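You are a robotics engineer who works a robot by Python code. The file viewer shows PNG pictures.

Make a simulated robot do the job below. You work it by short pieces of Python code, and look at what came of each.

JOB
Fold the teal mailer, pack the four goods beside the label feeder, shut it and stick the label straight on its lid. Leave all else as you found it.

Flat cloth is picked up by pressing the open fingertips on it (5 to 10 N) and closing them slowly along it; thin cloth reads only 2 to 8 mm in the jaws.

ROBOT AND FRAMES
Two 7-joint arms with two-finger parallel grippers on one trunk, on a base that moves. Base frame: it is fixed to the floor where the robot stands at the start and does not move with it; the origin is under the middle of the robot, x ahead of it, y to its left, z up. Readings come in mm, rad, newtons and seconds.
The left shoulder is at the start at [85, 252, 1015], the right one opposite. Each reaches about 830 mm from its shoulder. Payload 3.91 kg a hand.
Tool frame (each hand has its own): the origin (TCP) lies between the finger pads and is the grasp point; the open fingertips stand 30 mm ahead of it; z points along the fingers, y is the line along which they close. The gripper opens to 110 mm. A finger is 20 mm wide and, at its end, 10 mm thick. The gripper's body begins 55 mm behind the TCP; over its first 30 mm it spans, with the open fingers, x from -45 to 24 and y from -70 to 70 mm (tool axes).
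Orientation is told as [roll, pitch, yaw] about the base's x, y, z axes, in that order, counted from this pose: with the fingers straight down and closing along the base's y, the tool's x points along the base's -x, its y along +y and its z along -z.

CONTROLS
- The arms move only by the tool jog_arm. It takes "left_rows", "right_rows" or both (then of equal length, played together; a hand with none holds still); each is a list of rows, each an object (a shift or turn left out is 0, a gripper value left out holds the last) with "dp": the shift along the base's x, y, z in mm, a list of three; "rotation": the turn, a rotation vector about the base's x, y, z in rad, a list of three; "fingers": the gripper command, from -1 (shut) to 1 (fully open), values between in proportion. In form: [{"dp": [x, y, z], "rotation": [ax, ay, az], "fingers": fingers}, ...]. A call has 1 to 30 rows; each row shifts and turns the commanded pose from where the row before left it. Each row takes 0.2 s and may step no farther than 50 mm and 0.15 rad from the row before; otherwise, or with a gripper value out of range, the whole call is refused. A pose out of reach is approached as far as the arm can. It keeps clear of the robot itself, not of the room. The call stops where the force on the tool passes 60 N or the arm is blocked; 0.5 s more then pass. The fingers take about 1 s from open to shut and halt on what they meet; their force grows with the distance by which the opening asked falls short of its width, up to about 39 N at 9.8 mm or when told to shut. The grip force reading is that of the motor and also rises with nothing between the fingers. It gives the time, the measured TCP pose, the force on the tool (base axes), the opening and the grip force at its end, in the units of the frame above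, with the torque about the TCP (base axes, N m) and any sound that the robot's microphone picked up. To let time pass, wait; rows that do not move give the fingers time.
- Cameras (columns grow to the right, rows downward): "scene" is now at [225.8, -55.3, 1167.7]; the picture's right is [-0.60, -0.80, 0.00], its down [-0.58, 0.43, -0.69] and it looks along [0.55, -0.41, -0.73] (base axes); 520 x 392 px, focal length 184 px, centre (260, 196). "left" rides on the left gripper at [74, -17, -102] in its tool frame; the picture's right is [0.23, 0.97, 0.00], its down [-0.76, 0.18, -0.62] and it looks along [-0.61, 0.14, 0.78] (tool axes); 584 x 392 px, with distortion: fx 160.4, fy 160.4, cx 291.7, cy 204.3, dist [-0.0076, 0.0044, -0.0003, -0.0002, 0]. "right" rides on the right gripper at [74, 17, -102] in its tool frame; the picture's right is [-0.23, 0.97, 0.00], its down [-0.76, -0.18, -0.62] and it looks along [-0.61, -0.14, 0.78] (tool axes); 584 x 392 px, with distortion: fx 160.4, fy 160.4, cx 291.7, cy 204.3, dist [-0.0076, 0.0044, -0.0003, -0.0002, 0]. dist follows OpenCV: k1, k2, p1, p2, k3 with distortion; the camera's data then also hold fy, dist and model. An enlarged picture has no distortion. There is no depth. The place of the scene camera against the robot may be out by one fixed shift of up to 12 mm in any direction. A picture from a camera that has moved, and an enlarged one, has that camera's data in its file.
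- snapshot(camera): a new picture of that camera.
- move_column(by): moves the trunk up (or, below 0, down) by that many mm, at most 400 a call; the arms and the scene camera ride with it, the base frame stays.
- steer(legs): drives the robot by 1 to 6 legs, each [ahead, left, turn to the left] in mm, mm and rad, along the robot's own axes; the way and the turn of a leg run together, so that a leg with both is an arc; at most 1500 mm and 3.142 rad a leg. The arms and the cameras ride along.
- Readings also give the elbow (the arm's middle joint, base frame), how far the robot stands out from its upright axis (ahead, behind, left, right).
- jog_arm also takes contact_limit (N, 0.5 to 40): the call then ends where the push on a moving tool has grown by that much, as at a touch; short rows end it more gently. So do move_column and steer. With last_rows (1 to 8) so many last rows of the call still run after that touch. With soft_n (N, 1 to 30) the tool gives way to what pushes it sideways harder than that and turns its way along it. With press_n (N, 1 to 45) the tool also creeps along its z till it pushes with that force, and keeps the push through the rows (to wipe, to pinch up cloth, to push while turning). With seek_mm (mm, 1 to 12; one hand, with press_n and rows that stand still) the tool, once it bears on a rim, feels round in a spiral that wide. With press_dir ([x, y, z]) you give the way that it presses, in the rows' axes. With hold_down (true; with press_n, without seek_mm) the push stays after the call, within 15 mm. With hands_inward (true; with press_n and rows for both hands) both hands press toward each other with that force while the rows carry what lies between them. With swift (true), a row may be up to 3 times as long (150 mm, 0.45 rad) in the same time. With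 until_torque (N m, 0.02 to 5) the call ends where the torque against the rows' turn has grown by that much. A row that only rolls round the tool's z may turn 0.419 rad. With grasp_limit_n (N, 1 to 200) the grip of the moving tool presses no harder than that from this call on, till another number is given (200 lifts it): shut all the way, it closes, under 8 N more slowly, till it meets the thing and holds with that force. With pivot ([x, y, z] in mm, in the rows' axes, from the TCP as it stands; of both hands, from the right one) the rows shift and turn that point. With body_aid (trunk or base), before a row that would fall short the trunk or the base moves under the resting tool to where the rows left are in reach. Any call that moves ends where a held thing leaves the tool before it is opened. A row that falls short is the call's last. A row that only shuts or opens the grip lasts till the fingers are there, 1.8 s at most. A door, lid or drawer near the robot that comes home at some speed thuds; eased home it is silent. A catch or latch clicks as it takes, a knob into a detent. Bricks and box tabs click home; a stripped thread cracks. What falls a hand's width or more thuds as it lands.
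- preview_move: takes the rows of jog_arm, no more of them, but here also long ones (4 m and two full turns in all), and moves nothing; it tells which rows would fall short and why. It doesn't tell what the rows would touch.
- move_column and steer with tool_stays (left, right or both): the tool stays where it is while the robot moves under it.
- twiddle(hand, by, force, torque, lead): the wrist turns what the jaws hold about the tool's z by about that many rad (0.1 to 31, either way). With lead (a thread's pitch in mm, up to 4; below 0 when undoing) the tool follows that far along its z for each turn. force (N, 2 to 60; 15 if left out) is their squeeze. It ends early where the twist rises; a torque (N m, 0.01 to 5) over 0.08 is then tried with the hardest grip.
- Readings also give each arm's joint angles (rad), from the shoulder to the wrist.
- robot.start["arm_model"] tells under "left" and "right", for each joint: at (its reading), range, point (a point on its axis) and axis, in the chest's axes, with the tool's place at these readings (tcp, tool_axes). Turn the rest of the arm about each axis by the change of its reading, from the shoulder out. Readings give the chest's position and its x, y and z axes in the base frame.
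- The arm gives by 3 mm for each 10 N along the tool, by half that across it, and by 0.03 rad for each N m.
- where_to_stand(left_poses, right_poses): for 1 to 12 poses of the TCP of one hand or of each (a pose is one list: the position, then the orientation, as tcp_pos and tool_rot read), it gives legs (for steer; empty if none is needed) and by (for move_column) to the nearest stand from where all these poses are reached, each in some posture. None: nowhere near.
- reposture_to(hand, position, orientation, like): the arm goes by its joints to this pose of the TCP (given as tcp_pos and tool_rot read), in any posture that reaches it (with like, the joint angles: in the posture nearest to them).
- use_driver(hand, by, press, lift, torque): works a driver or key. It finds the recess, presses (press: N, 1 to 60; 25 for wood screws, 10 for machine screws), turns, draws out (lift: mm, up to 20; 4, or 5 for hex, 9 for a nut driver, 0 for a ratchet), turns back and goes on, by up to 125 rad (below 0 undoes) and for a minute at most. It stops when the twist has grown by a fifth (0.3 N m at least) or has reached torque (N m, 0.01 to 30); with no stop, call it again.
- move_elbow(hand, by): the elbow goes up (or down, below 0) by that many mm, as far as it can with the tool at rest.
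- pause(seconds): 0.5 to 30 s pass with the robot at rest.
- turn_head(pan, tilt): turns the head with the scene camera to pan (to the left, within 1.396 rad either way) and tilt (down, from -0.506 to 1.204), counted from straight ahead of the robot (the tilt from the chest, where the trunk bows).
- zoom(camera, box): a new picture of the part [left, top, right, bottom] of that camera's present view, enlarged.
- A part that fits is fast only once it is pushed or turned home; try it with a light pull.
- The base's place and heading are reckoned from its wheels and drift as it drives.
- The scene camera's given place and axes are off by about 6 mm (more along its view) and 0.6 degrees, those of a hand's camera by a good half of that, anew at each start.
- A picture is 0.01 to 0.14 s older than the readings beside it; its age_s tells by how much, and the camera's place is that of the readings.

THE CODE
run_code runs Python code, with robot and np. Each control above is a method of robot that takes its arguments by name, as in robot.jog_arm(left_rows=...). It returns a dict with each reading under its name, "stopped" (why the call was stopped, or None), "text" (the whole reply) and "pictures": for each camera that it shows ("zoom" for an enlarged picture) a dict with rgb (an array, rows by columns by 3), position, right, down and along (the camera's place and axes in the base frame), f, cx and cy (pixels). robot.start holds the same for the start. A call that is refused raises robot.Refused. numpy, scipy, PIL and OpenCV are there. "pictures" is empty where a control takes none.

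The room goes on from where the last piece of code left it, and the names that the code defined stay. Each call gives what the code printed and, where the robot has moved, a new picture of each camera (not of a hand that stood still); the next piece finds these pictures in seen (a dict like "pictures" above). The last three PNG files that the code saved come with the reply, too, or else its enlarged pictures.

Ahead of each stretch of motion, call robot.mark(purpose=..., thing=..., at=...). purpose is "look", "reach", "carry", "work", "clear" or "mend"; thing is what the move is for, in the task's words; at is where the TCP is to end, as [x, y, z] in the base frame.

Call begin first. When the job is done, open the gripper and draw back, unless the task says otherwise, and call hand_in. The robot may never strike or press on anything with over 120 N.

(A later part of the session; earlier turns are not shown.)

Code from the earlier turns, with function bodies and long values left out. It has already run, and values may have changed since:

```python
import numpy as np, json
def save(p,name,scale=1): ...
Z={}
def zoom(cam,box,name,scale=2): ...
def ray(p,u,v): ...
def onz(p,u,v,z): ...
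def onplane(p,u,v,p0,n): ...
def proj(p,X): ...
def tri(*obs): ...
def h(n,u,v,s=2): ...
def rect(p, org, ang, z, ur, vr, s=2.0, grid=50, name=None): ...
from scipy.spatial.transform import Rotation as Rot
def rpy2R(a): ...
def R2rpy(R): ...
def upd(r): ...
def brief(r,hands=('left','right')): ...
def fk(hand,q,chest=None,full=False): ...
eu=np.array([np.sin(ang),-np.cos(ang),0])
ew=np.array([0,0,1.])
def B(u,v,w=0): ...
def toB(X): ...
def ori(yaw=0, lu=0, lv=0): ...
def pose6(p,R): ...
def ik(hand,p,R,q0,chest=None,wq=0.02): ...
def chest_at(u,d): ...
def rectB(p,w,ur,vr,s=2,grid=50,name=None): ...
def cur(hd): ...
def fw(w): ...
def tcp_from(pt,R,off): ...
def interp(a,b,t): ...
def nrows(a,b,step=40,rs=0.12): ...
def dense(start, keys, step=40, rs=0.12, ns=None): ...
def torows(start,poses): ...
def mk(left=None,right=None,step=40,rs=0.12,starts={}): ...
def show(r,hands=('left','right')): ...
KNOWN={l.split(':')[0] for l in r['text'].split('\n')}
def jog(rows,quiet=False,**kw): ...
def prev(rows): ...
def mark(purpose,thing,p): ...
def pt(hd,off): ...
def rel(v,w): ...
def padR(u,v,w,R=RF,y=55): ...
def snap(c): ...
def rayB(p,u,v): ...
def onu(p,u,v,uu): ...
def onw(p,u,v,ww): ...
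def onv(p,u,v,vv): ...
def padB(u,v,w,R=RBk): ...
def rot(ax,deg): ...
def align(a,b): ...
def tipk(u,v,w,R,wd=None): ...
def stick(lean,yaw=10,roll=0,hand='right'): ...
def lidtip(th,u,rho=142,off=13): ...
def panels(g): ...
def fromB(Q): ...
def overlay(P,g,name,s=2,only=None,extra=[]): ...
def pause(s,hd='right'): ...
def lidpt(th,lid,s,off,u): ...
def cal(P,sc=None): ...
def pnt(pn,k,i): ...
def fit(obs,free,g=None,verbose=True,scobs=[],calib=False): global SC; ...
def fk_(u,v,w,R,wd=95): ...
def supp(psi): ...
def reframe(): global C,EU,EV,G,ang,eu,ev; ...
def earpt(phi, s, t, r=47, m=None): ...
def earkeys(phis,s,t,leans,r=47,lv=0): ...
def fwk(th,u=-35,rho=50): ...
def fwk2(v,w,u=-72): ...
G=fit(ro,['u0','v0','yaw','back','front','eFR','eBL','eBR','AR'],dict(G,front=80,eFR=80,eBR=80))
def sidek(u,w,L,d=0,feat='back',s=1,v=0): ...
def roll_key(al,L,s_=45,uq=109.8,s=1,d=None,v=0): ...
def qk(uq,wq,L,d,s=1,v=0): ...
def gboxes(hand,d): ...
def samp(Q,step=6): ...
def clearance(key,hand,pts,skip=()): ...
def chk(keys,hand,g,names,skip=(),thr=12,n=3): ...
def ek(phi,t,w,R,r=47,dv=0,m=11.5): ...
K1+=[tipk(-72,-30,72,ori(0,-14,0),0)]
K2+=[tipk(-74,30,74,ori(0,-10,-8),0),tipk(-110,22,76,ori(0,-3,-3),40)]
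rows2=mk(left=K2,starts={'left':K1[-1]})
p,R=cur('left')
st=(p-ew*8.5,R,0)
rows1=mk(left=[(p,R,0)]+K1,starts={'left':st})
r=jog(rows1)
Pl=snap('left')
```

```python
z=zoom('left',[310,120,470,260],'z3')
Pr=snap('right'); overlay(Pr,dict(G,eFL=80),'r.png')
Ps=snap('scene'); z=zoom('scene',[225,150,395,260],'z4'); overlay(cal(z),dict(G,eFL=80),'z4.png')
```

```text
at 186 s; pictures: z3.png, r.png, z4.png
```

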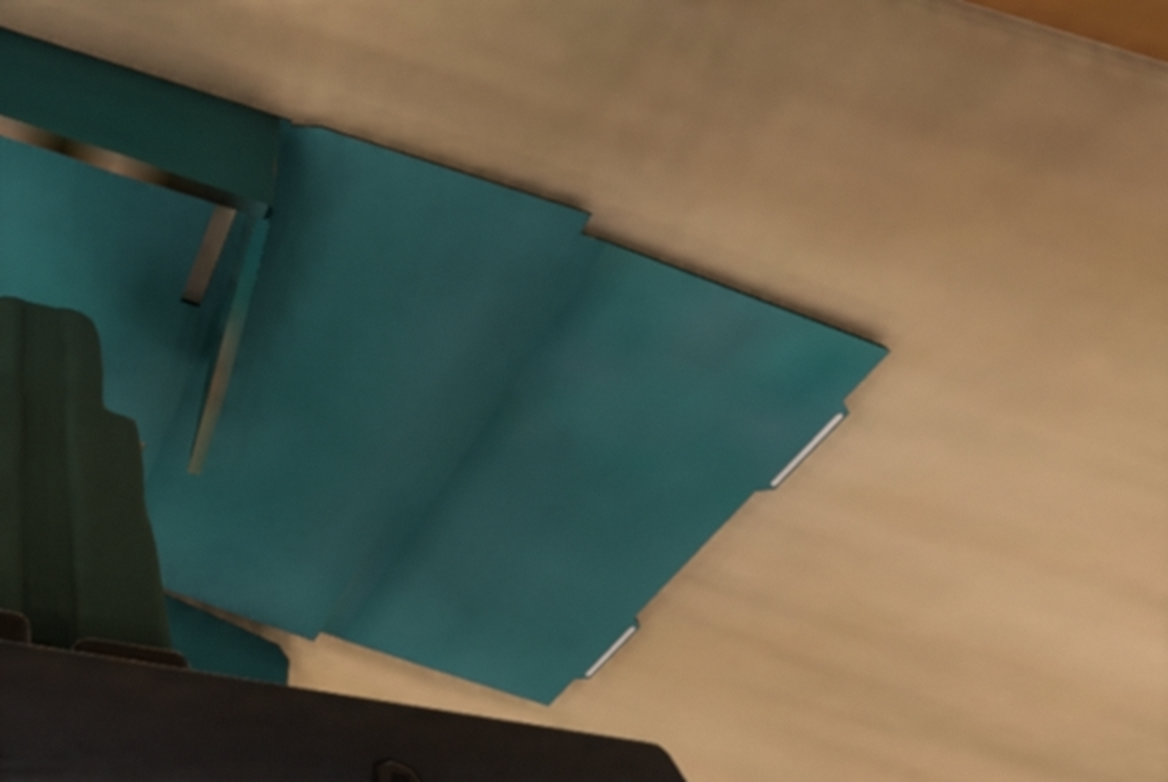

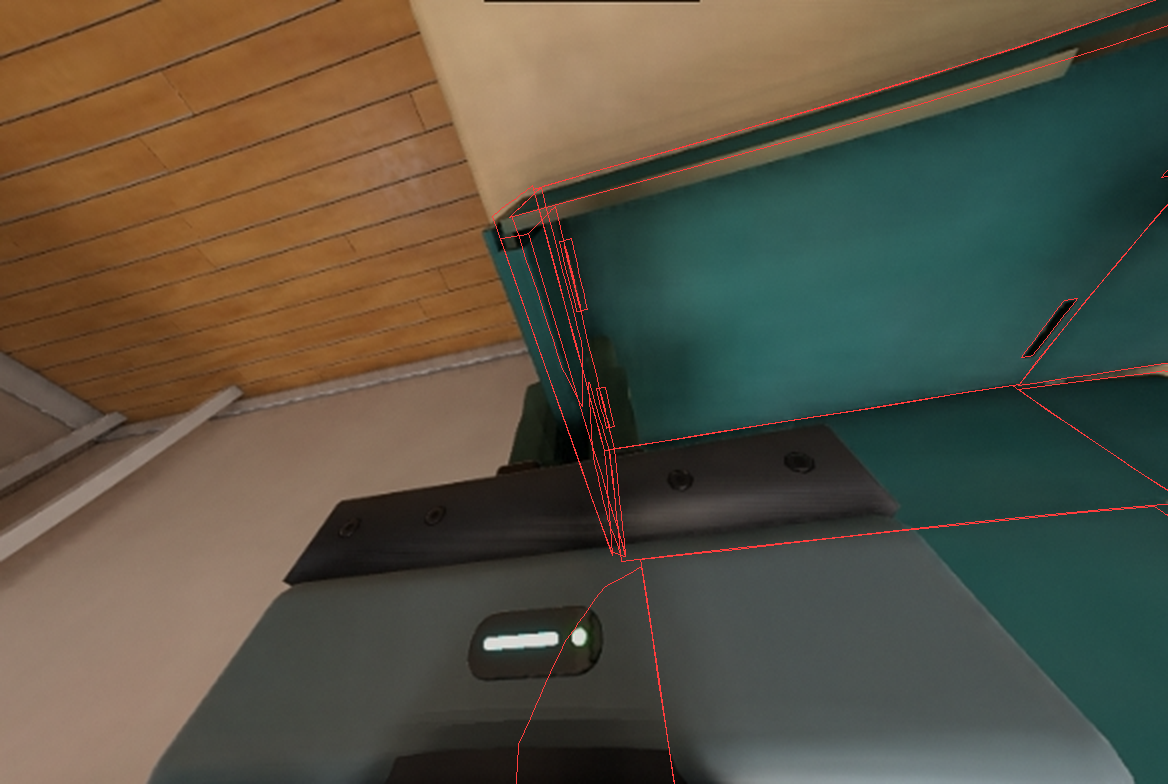

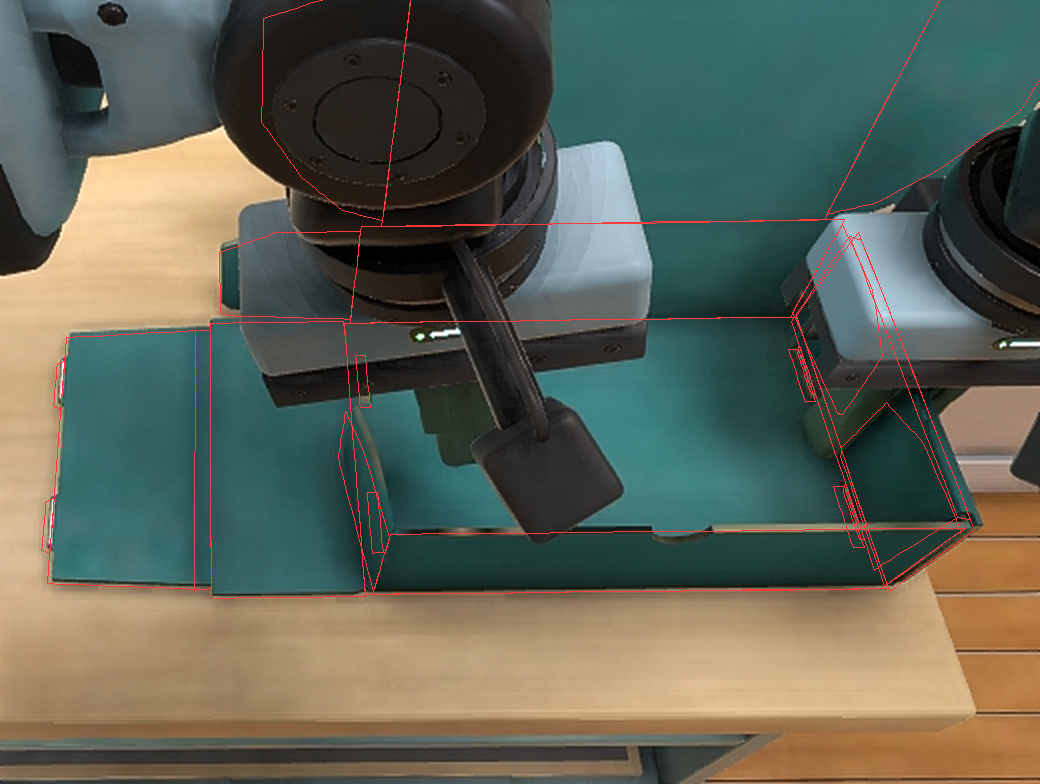

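```python
rows2=mk(left=K2,starts={'left':cur('left')+(0,)})
mark('work','teal mailer left back ear',K2[-3][0])
r=jog(rows2); show(r,['right'])
Pl=snap('left'); overlay(Pl,dict(G,eFL=87,eBL=85),'l.png')
Ps=snap('scene'); z=zoom('scene',[225,150,395,260],'z4'); overlay(cal(z),dict(G,eFL=87,eBL=85),'z4.png')
```

```text
t 191.9 stopped: None {}
  left tcpB [-110.7   21.9  105. ] tipB [-109.1   23.6   75.1] F_uvw [-0.1 -0.1 -0.9] T [0.02 0.05 0.  ] w 39.9 g 0.1 q [ 1.88  0.13 -1.5   1.71  1.41 -1.59  1.57]
  TEXT: ["left joints allow a turn about the tool's z of: [4.538, -1.571]"]
t 191.9 stopped: None {}
  right tcpB [105.2   2.9  33.5] tipB [105.2   3.3   3.5] F_uvw [-1.5 -4.2 31.3] T [-0.   -0.06  0.01] w 8.9 g 24.4 q [ 1.56  1.03 -1.34  2.13  1.3  -1.55  1.06]
  TEXT: ["left joints allow a turn about the tool's z of: [4.538, -1.571]"]
at 192 s; pictures: scene, left, l.png, z4.png
```

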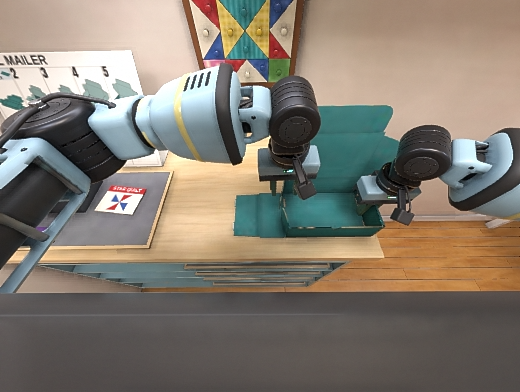

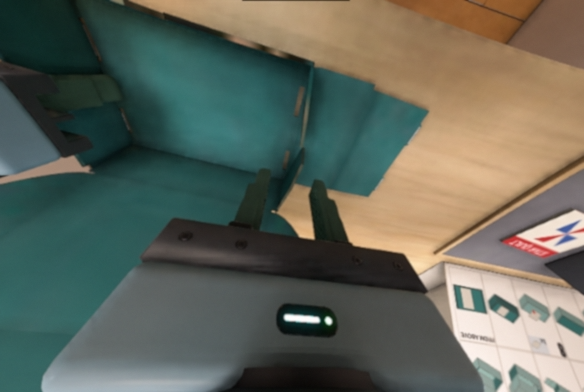

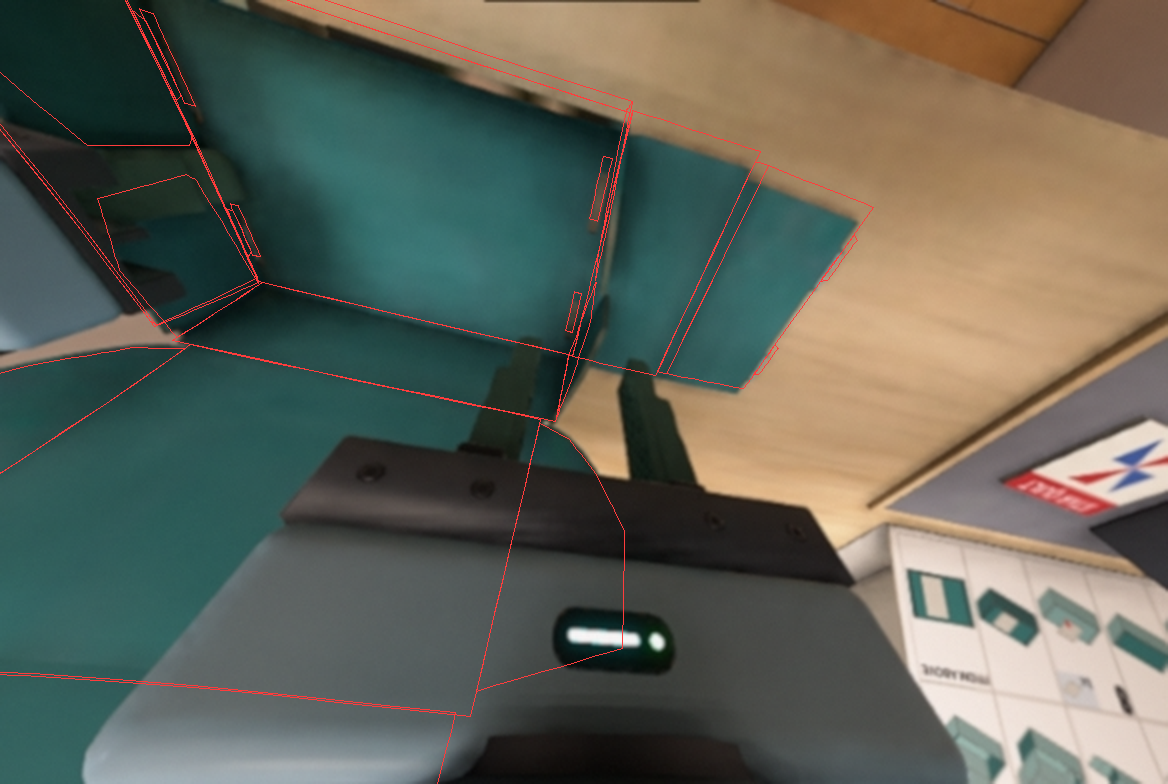

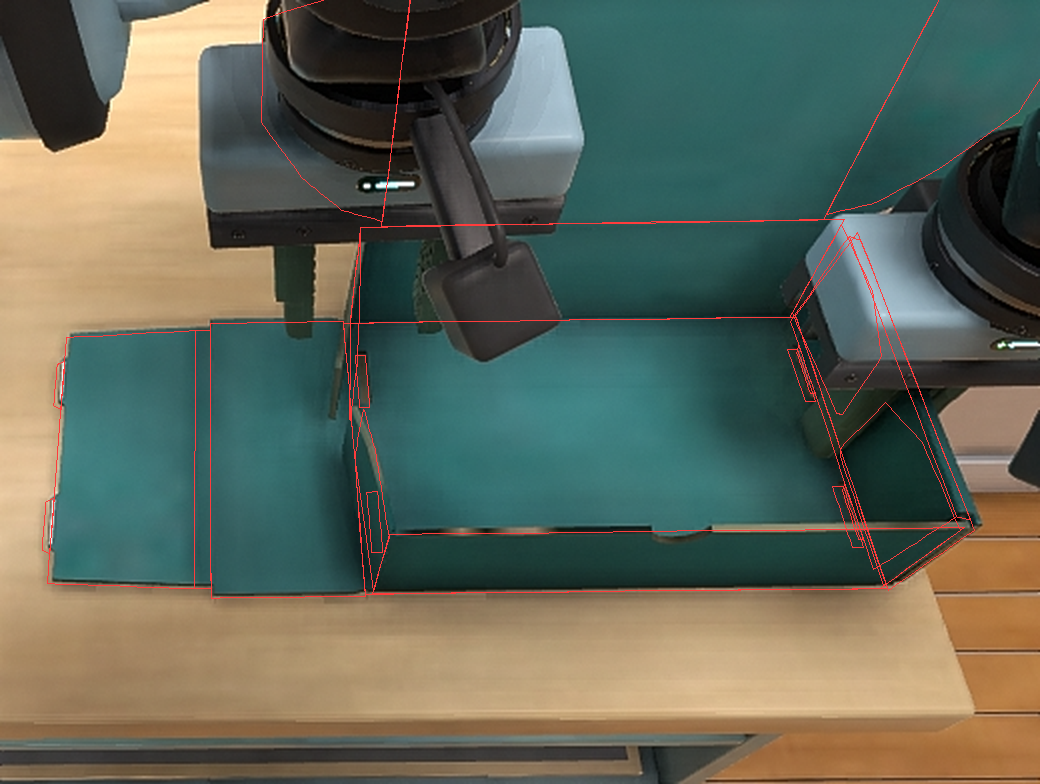

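```python
def about(key,pt_,axis,deg,wd=None):
    Q=rot(axis,deg); c=B(*pt_)
    return (c+Q@(key[0]-c),Q@key[1],key[2] if wd is None else wd)
R_=ori(0,0,0)
kg=tipk(-104.5,22,22,R_,0)
K=[tipk(-109,22,50,ori(0,-1,-1),36),tipk(-107,22,23,R_,24),kg]
mark('reach','teal mailer left back ear',kg[0])
rows=mk(left=K,starts={'left':cur('left')+(40,)}); rows['left_rows'].append({'fingers':-1})
r=jog(rows)
K=[about(kg,(0,67,1),eu,a) for a in (2,4,6,8,9)]
print([toB(k[0]+30*k[1][:,2]).round(1) for k in K])
mark('work','teal mailer back wall',K[-1][0])
r=jog(mk(left=K,starts={'left':kg})); show(r,['right'])
z=zoom('right',[200,80,380,240],'z1')
```

```text
t 192.8 stopped: None {}
  left tcpB [-104.9   19.8   55.5] tipB [-104.9   19.7   25.5] F_uvw [-0.6 -1.9  5.6] T [ 0.16 -0.01  0.02] w 1.9 g 39.1 q [ 1.8   0.08 -1.56  1.6   1.39 -1.58  1.52]
  TEXT: ["left joints allow a turn about the tool's z of: [4.538, -1.571]"]
[array([-104.5,   21.3,   20.4]), array([-104.5,   20.6,   18.8]), array([-104.5,   20.1,   17.2]), array([-104.5,   19.5,   15.5]), array([-104.5,   19.3,   14.7])]
t 194.1 stopped: None {}
  left tcpB [-103.4   13.9   49.3] tipB [-103.5   17.9   19.6] F_uvw [-0.1  4.7  7.7] T [-0.69  0.05 -0.01] w 2.1 g 38.7 q [ 1.83  0.08 -1.62  1.71  1.26 -1.54  1.64]
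  TEXT: ["left joints allow a turn about the tool's z of: [4.712, -1.571]"]
t 194.1 stopped: None {}
  right tcpB [106.8   1.5  33.8] tipB [106.8   1.8   3.8] F_uvw [-1.  -5.  30.7] T [-0.01 -0.08  0.  ] w 8.9 g 24.5 q [ 1.56  1.03 -1.34  2.13  1.3  -1.55  1.06]
  TEXT: ["left joints allow a turn about the tool's z of: [4.712, -1.571]"]
at 194 s; pictures: scene, left, z1.png
```

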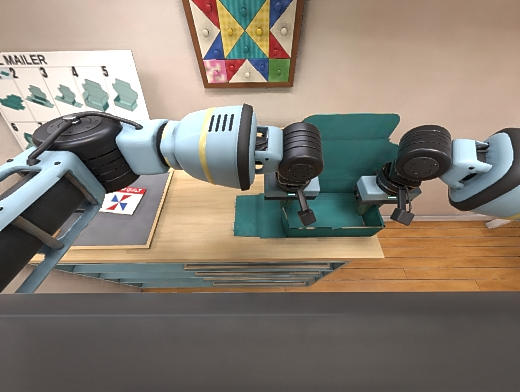

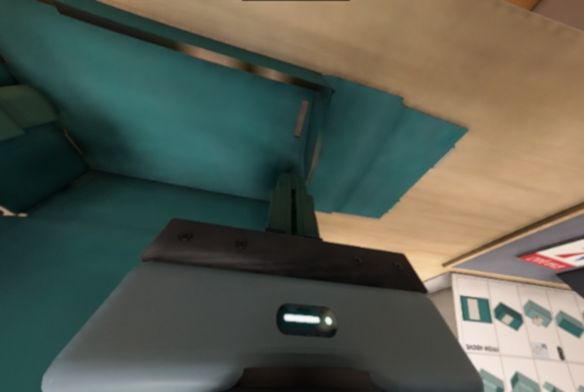

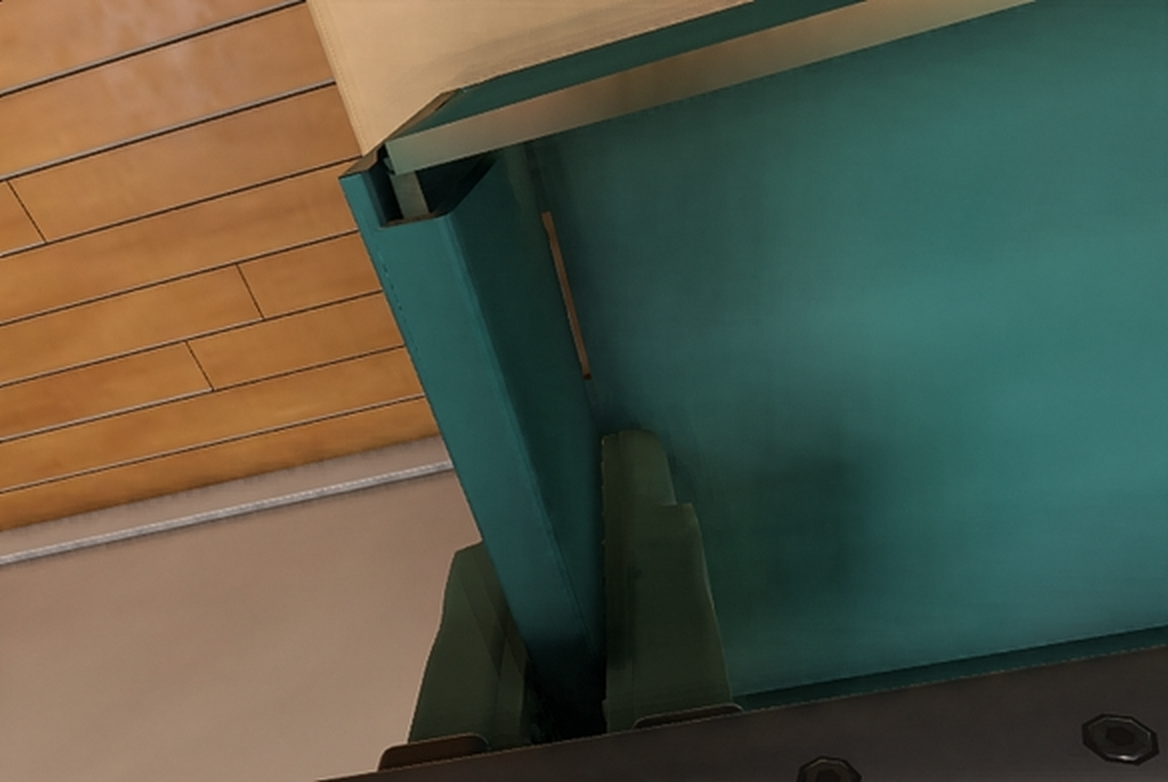

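```python
print(r['text']); print(KNOWN)
z=zoom('right',[265,115,325,170],'z1')
z=zoom('left',[30,100,130,190],'z2')
z=zoom('scene',[340,185,402,240],'z3')
```

```text
time_s: 194.1
left_tcp_pos: [441.5, -314.8, 900.3]
left_tool_rot: [0.003, -0.135, -0.249]
left_force: [4.6, -1.1, 7.7]
left_ft_torque: [0.22, 0.66, -0.01]
left_width: 2.1
left_grip_force: 38.7
left_joint angles: [1.829, 0.084, -1.618, 1.707, 1.264, -1.545, 1.637]
left_elbow: [484.6, -9.4, 1107.3]
right_tcp_pos: [377.8, -515.5, 884.8]
right_tool_rot: [0.0, -0.013, -0.245]
right_force: [-4.6, 2.2, 30.7]
right_ft_torque: [-0.07, 0.03, 0.0]
right_width: 8.9
right_grip_force: 24.5
right_joint angles: [1.557, 1.035, -1.342, 2.128, 1.297, -1.552, 1.061]
right_elbow: [144.9, -718.8, 1084.5]
left joints allow a turn about the tool's z of: [4.712, -1.571]
trunk travel left (down, up): [-424.0, 91.0]
robot x, y, heading: [46.6, -156.7, -0.252]
stands out: [465.0, 282.0, 319.0, 592.0]
chest position: [84.8, -163.3, 1170.1]
chest axes: [[0.8832, -0.2277, -0.41], [0.2491, 0.9685, -0.0011], [0.3973, -0.1011, 0.9121]]
head pan, tilt: [-0.002, 1.0]
{'stands out', 'right_joint angles', 'trunk travel left (down, up)', 'left_tool_rot', 'left_tcp_pos', 'left_force', 'right_tool_rot', 'robot x, y, heading', 'left_ft_torque', 'left_grip_force', 'right_grip_force', 'left_elbow', 'left_width', 'right_width', 'right_tcp_pos', 'right_force', 'right_elbow', 'right_ft_torque', 'time_s', 'left_joint angles', 'chest axes', 'head pan, tilt', 'chest position'}
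at 194 s; pictures: z1.png, z2.png, z3.png
```

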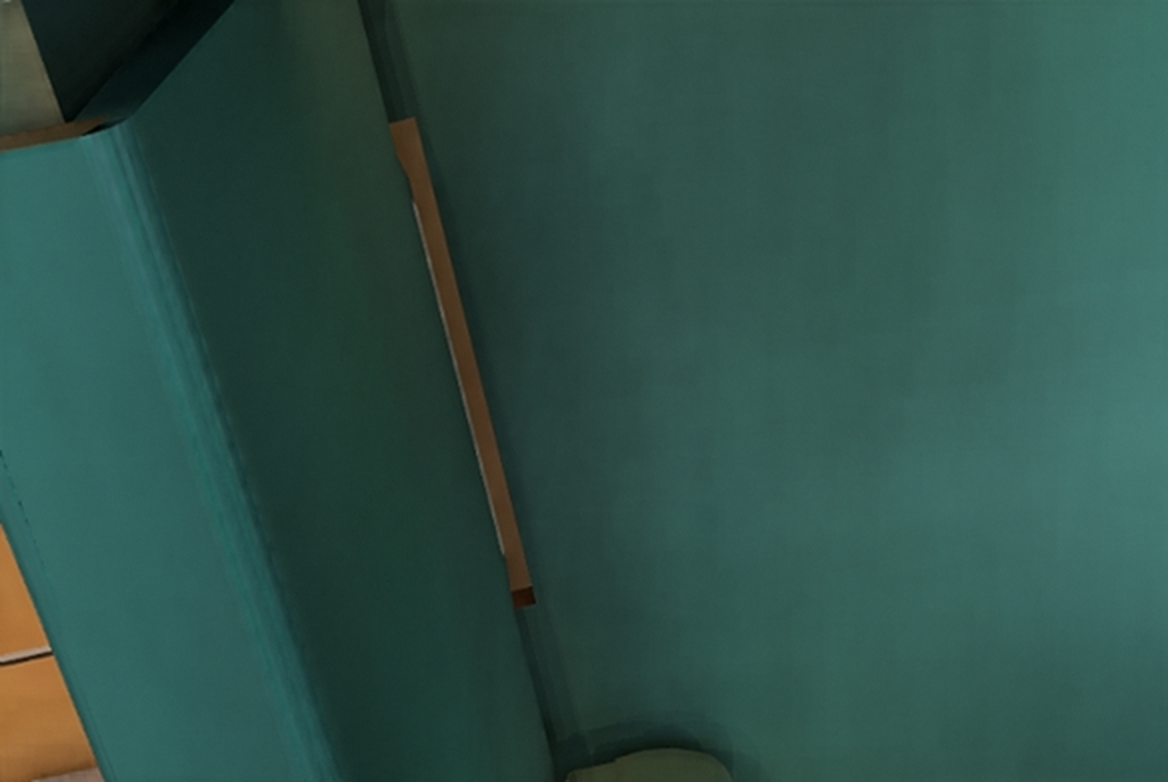

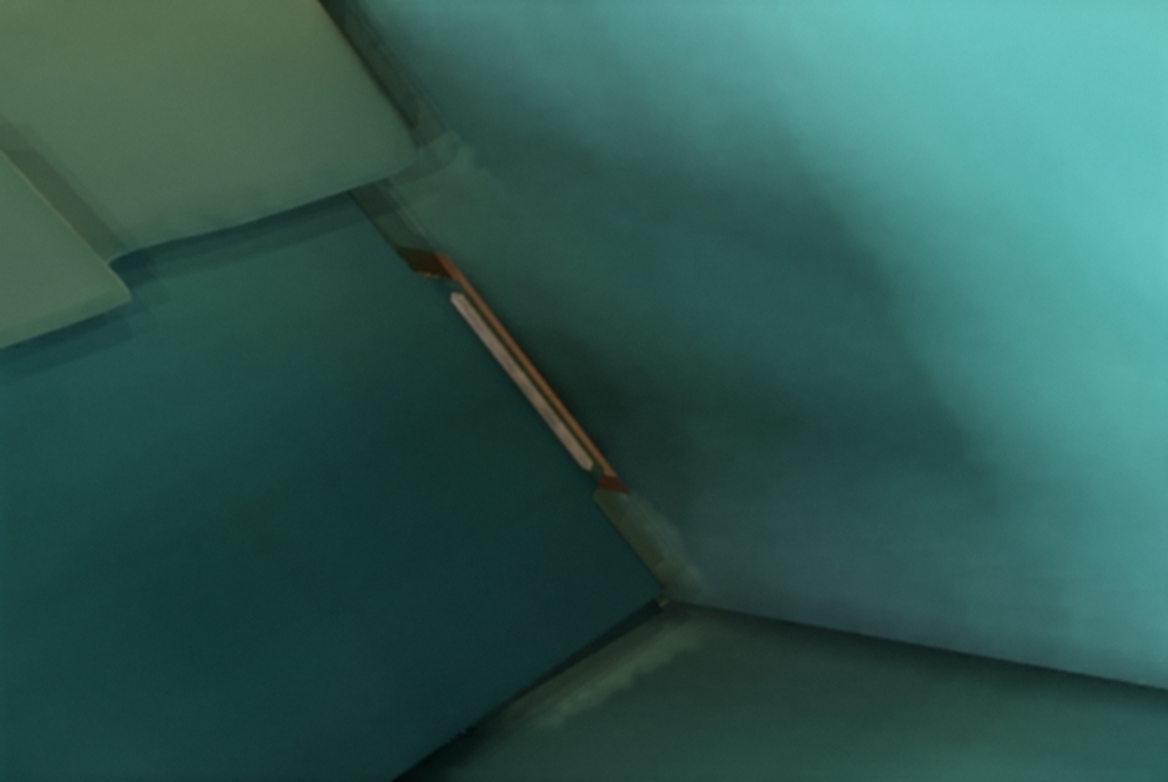

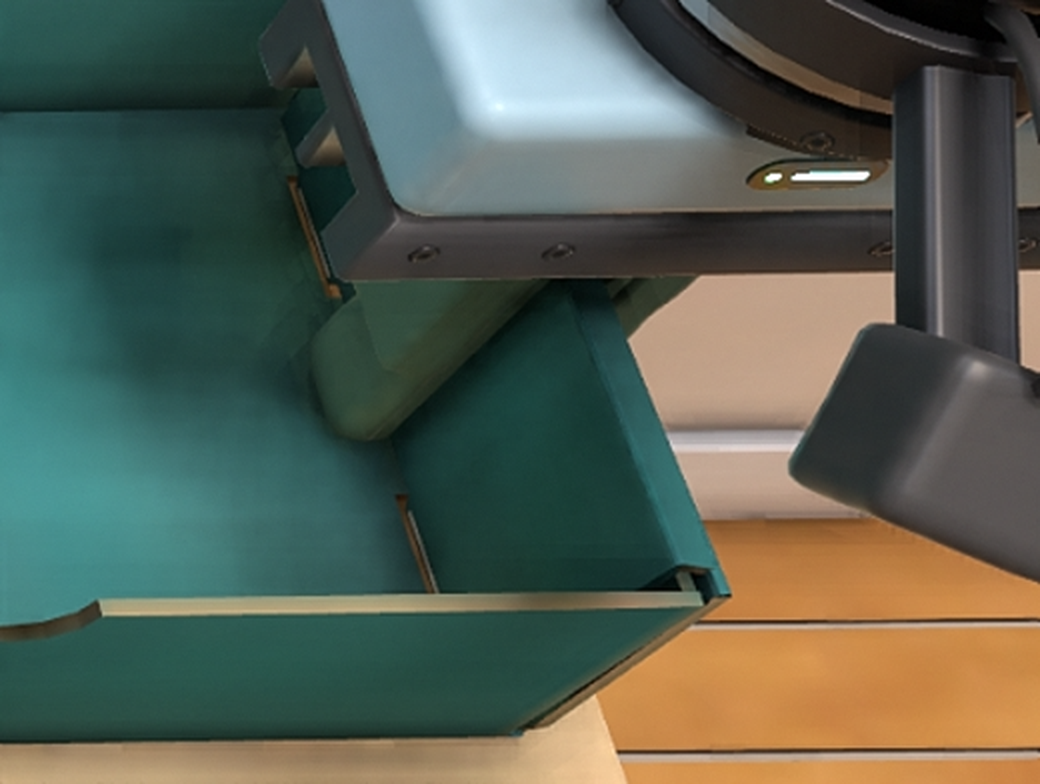

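```python
mark('work','teal mailer right inner wall',cur('right')[0]-ew*3)
r=upd(robot.jog_arm(right_rows=[{}]*5,press_n=45)); show(r)
z=zoom('left',[30,100,130,190],'z2')
z=zoom('right',[200,80,380,240],'z1')
```

```text
t 195.2 stopped: None {}
  left tcpB [-103.4   13.8   49.2] tipB [-103.5   17.9   19.5] F_uvw [-0.3  5.1  8.7] T [-0.69  0.06  0.01] w 2.1 g 39.0 q [ 1.83  0.08 -1.62  1.71  1.26 -1.54  1.64]
  right tcpB [105.2   1.7  32. ] tipB [105.1   2.1   2. ] F_uvw [-0.  -5.3 43.2] T [-0.06  0.02  0.13] w 9.0 g 21.8 q [ 1.55  1.03 -1.34  2.12  1.29 -1.55  1.06]
  TEXT: ['left_mean force: [5.37, -1.62, 8.44]', 'right_mean force: [-5.59, 2.47, 40.53]', "right joints allow a turn about the tool's z of: [1.92, -4.014]"]
at 195 s; pictures: scene, z2.png, z1.png
```

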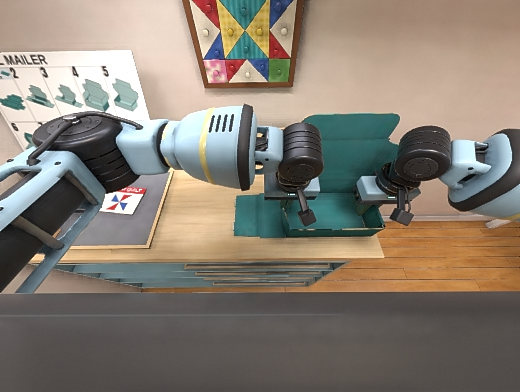

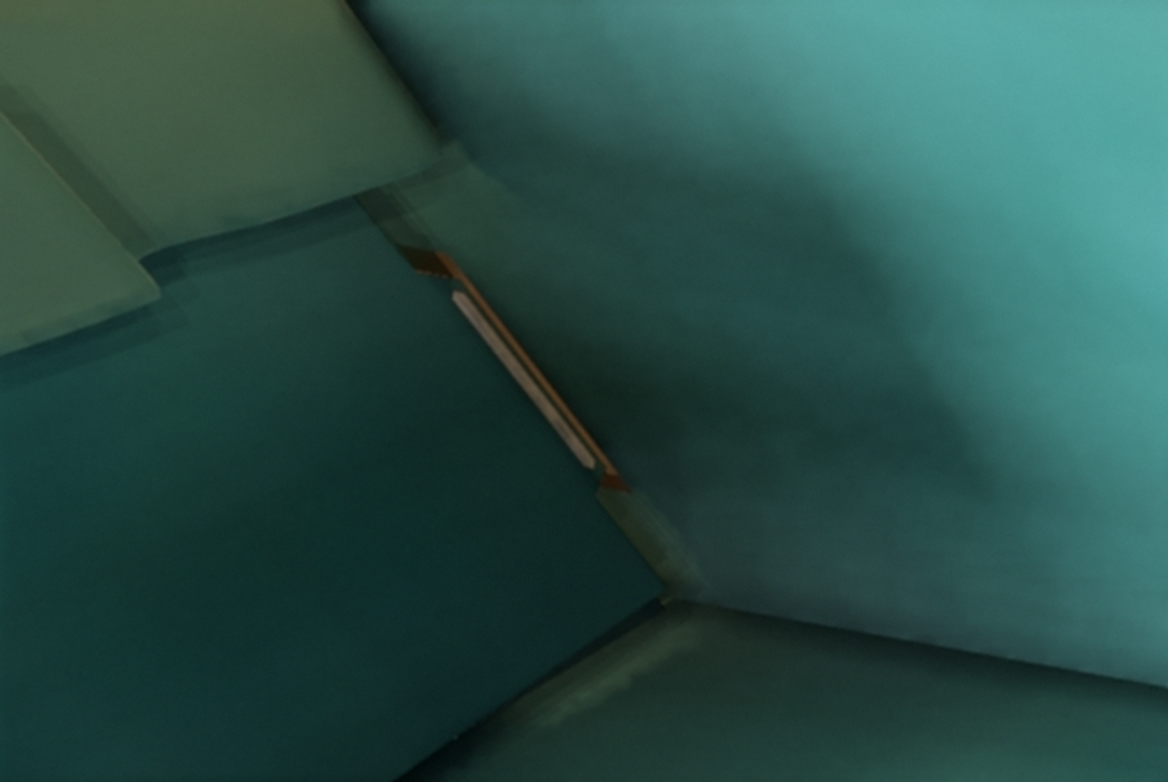

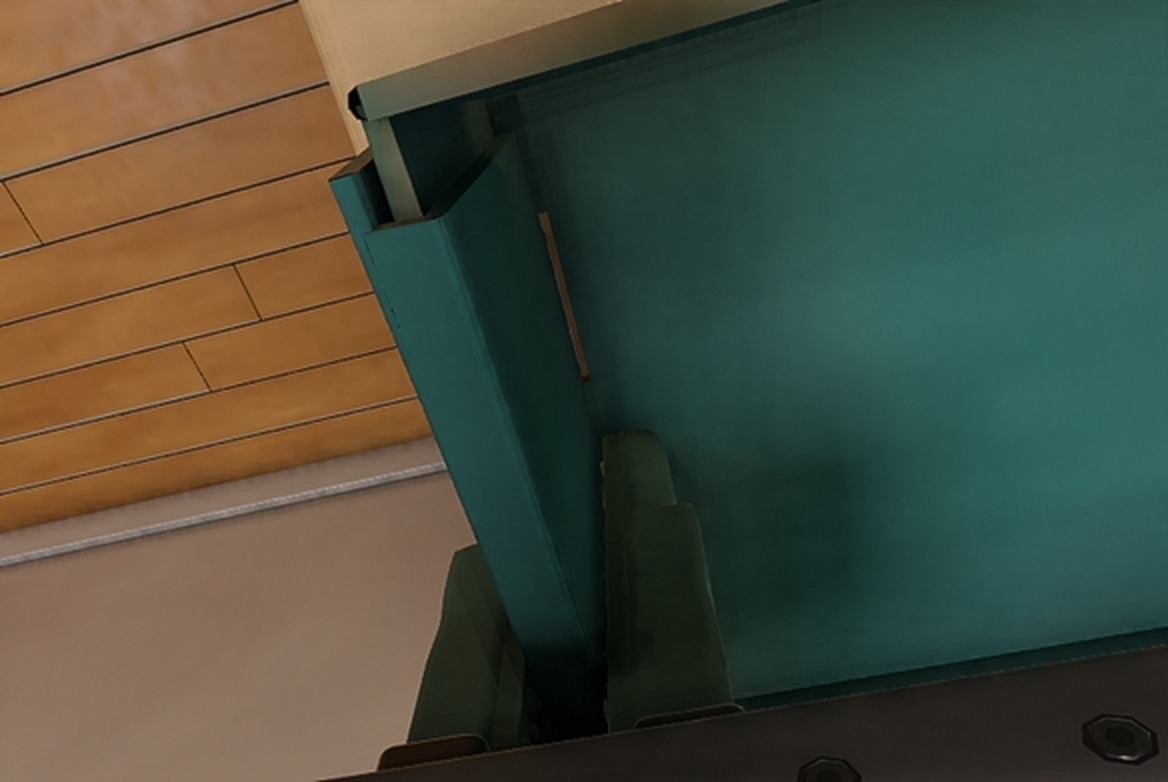

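```python
z=zoom('left',[55,122,88,162],'z2')
z=zoom('right',[225,80,300,140],'z1')
z=zoom('scene',[335,190,395,242],'z3')
print(toB(np.array(Z['z2']['position'])))
```

```text
[-87.22029253 -72.59917293 140.8       ]
at 195 s; pictures: z2.png, z1.png, z3.png
```

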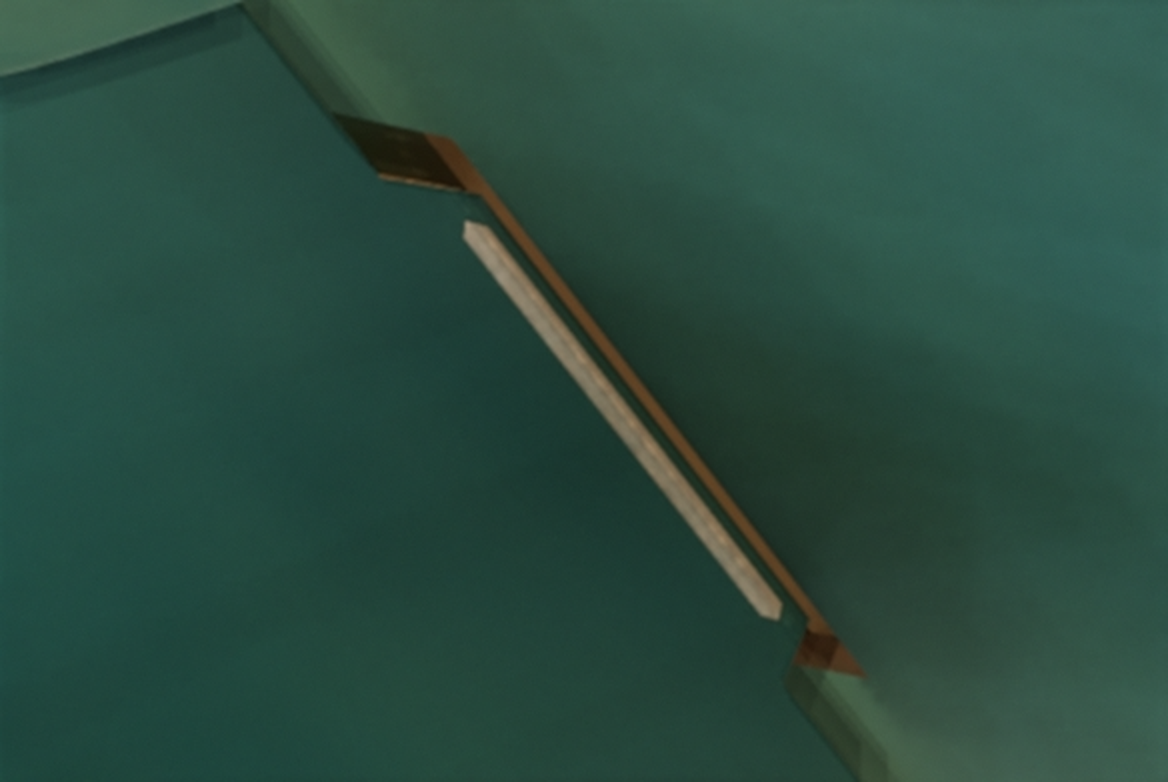

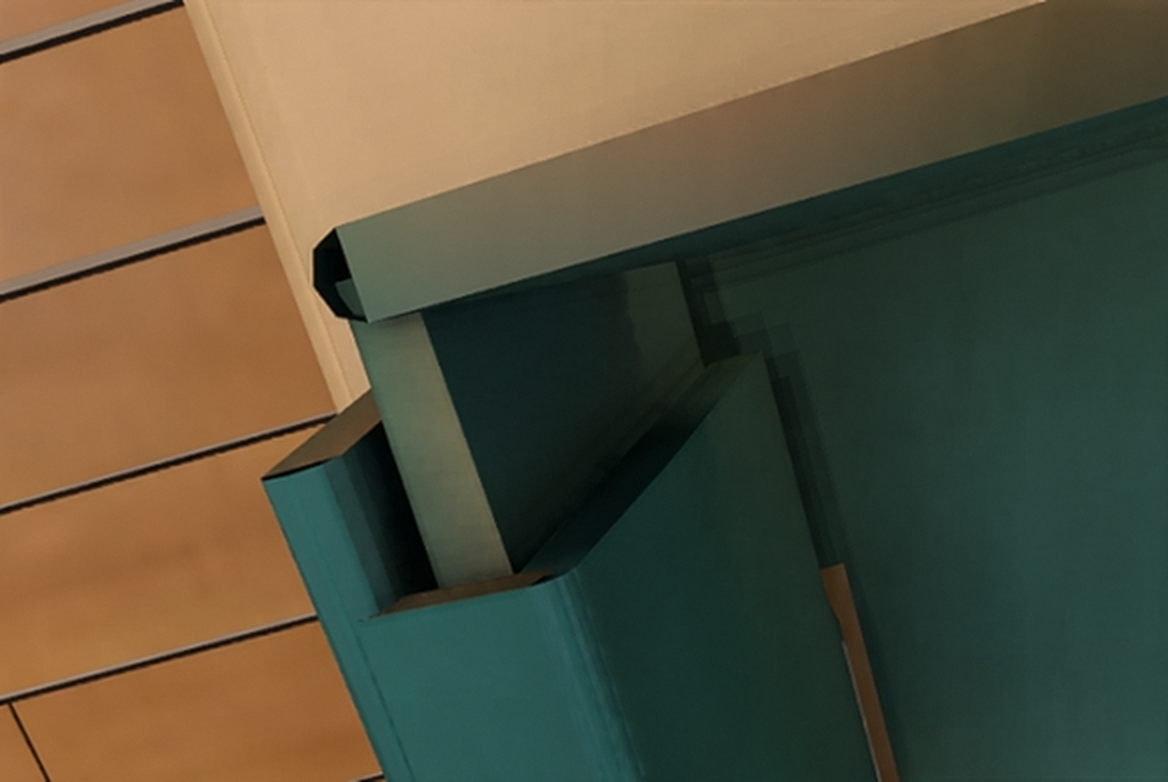

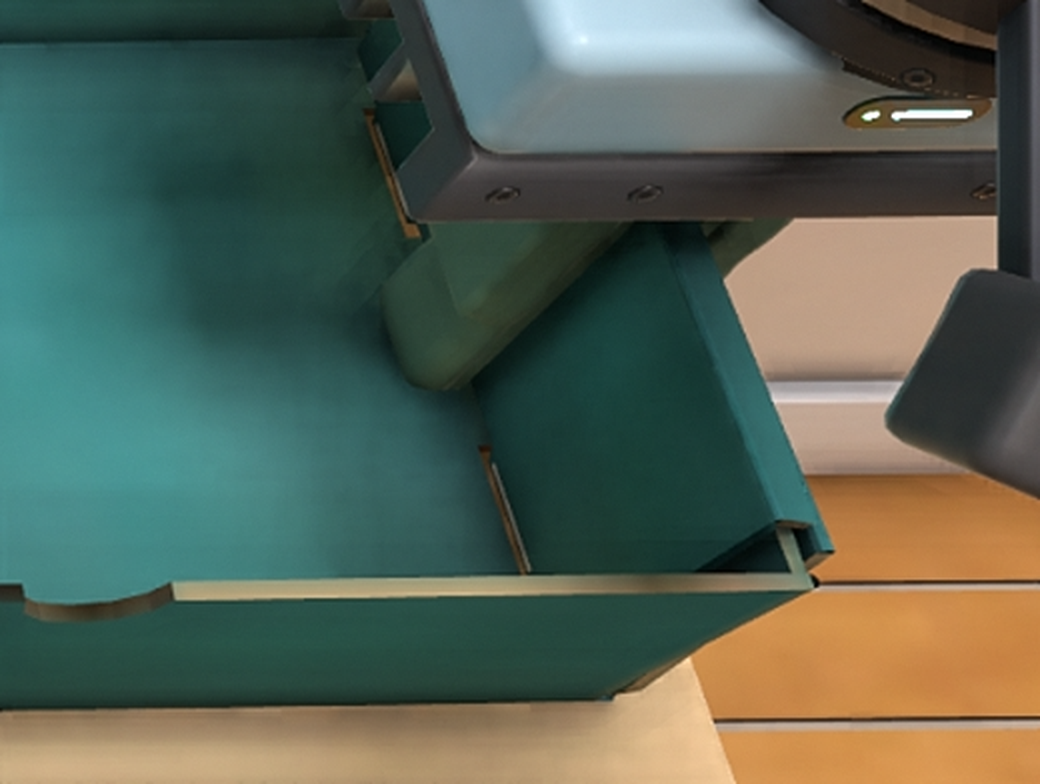

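```python
# slot near rim ends
a=onw(*h('z2',447,137),1.7); b=onw(*h('z2',866,677),1.7); print('rim',a,b)
uf=(a[0]+b[0])/2+1.35
for nm,(x,y) in {'tip a':(480,195),'tip b':(807,622),'caps a':(472,228),'caps b':(772,612),'edge a':(378,178),'edge b':(786,685),'far rim':(430,135),'far rim2':(333,113)}.items():
    print(nm,onu(*h('z2',x,y),uf),onw(*h('z2',x,y),1.7))
print('front top inner corner',onw(*h('z1',368,322),65),'outer wall corner',onw(*h('z1',265,478),66),'spine end',onw(*h('z1',362,620),67),onw(*h('z1',575,570),67))
```

```text
rim [98.1 27.9  1.7] [98.2 55.6  1.7]
tip a [99.5 31.1  1.1] [98.7 30.7  1.7]
tip b [99.5 53.   1.4] [99.  52.6  1.7]
caps a [99.5 32.2  2.3] [100.3  32.6   1.7]
caps b [99.5 51.8  2.4] [100.4  52.4   1.7]
edge a [99.5 29.1  4.1] [102.8  30.9   1.7]
edge b [99.5 55.   4. ] [102.7  57.2   1.7]
far rim [99.5 28.4  1.2] [98.9 28.   1.7]
far rim2 [99.5 26.3  3.9] [102.5  27.9   1.7]
front top inner corner [107.1 -68.9  65. ] outer wall corner [111.3 -66.1  66. ] spine end [109.8 -62.1  67. ] [103.3 -61.9  67. ]
at 195 s; pictures: none, as the robot has not moved
```

```python
p,R=cur('right'); R_=ori(0,0,0)
mark('reach','teal mailer right wall top',tipk(104,-10,74,R_)[0])
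rows={'right_rows':[{'dp':[0,0,11.0]},{'fingers':18/55-1}]}
k0=(p-ew*4+eu*0.5,R_,18)
rows['right_rows']+=mk(right=[tipk(104.5,0,30,R_,18)],starts={'right':k0})['right_rows']
r=jog(rows); show(r,['left'])
z=zoom('left',[30,100,130,190],'z2')
z=zoom('right',[200,80,380,240],'z1')
```

```text
t 196.6 stopped: None {}
  right tcpB [107.2  -1.6  55.1] tipB [107.4  -1.5  25.1] F_uvw [ 0.1 -0.2 -0.3] T [-0.08  0.02  0.01] w 18.0 g 0.0 q [ 1.59  1.04 -1.3   2.15  1.35 -1.61  1.08]
  TEXT: ["right joints allow a turn about the tool's z of: [1.92, -4.014]"]
t 196.6 stopped: None {}
  left tcpB [-103.5   14.2   50.6] tipB [-103.6   18.3   20.9] F_uvw [-0.9  0.5  8.4] T [-0.53  0.05  0.05] w 1.8 g 39.1 q [ 1.83  0.08 -1.62  1.72  1.26 -1.55  1.64]
  TEXT: ["right joints allow a turn about the tool's z of: [1.92, -4.014]"]
at 197 s; pictures: scene, right, z2.png, z1.png
```

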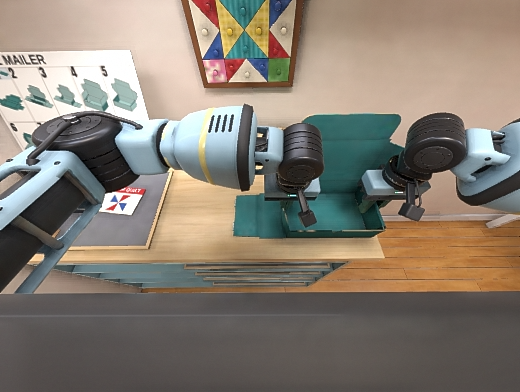

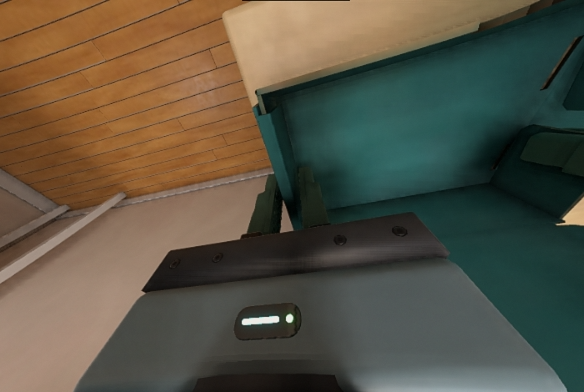

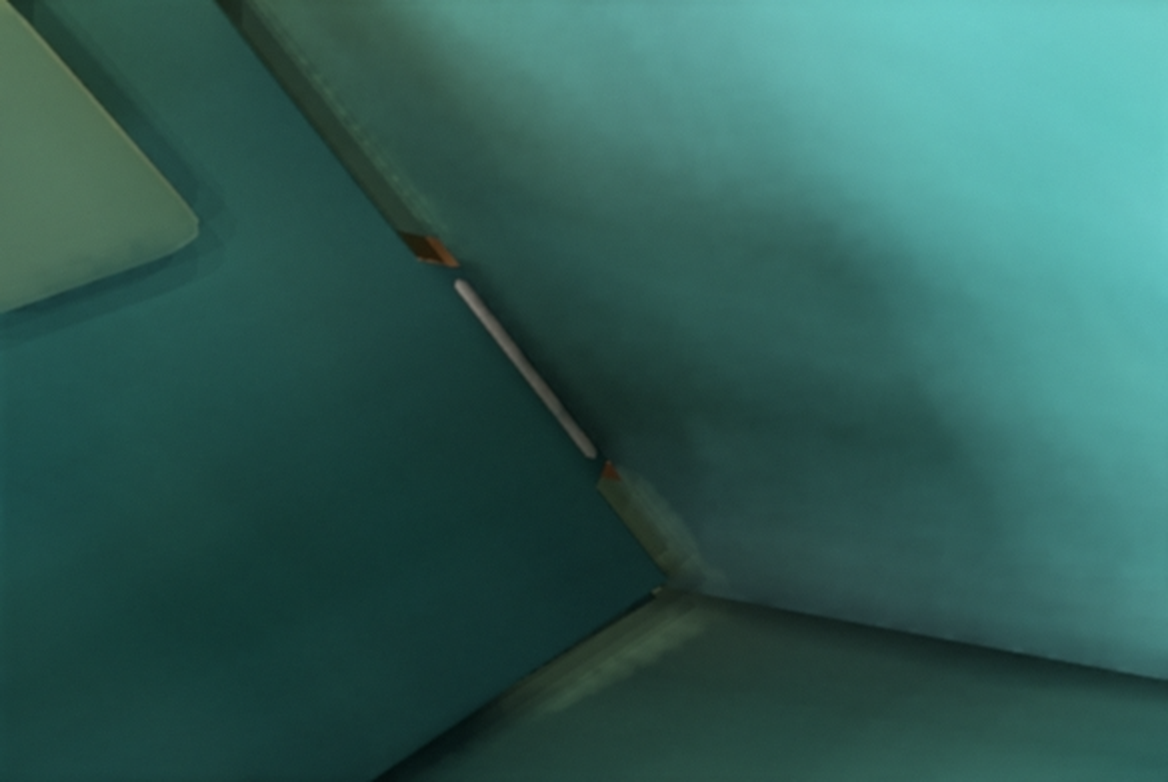

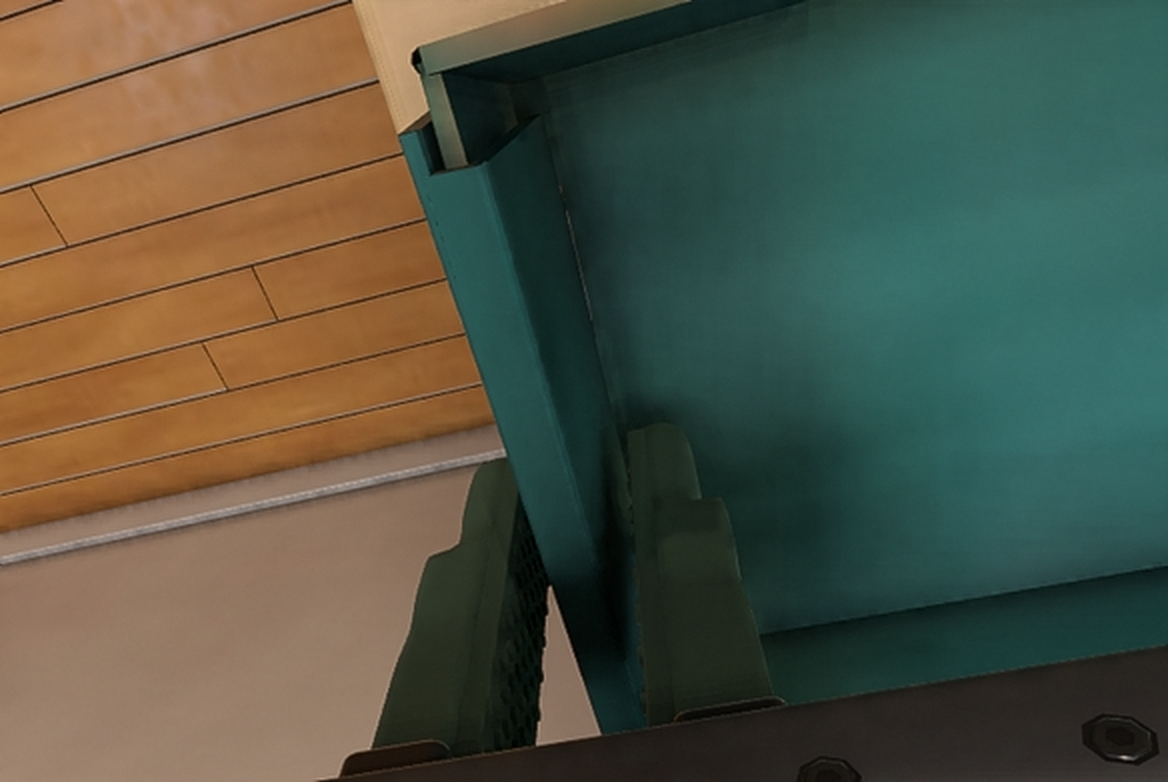

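```python
R_=ori(0,0,0)
K=[tipk(107.4,-3,55,R_,19),tipk(107.4,-6,74,R_,19),tipk(117.5,-8,75,R_,19),tipk(117.5,-8,71,R_,19)]
r=jog(mk(right=K,starts={'right':cur('right')+(18,)}))
z=zoom('right',[200,80,380,240],'z1')
z=zoom('left',[0,20,150,200],'z2')
```

```text
t 197.6 stopped: None {}
  right tcpB [118.1  -5.7  99.2] tipB [118.   -5.7  69.2] F_uvw [0.6 0.1 0.4] T [-0.02 -0.01  0.02] w 18.7 g 0.1 q [ 1.65  1.09 -1.23  2.2   1.46 -1.68  1.07]
  TEXT: ["right joints allow a turn about the tool's z of: [1.92, -4.014]"]
at 198 s; pictures: scene, right, z1.png, z2.png
```

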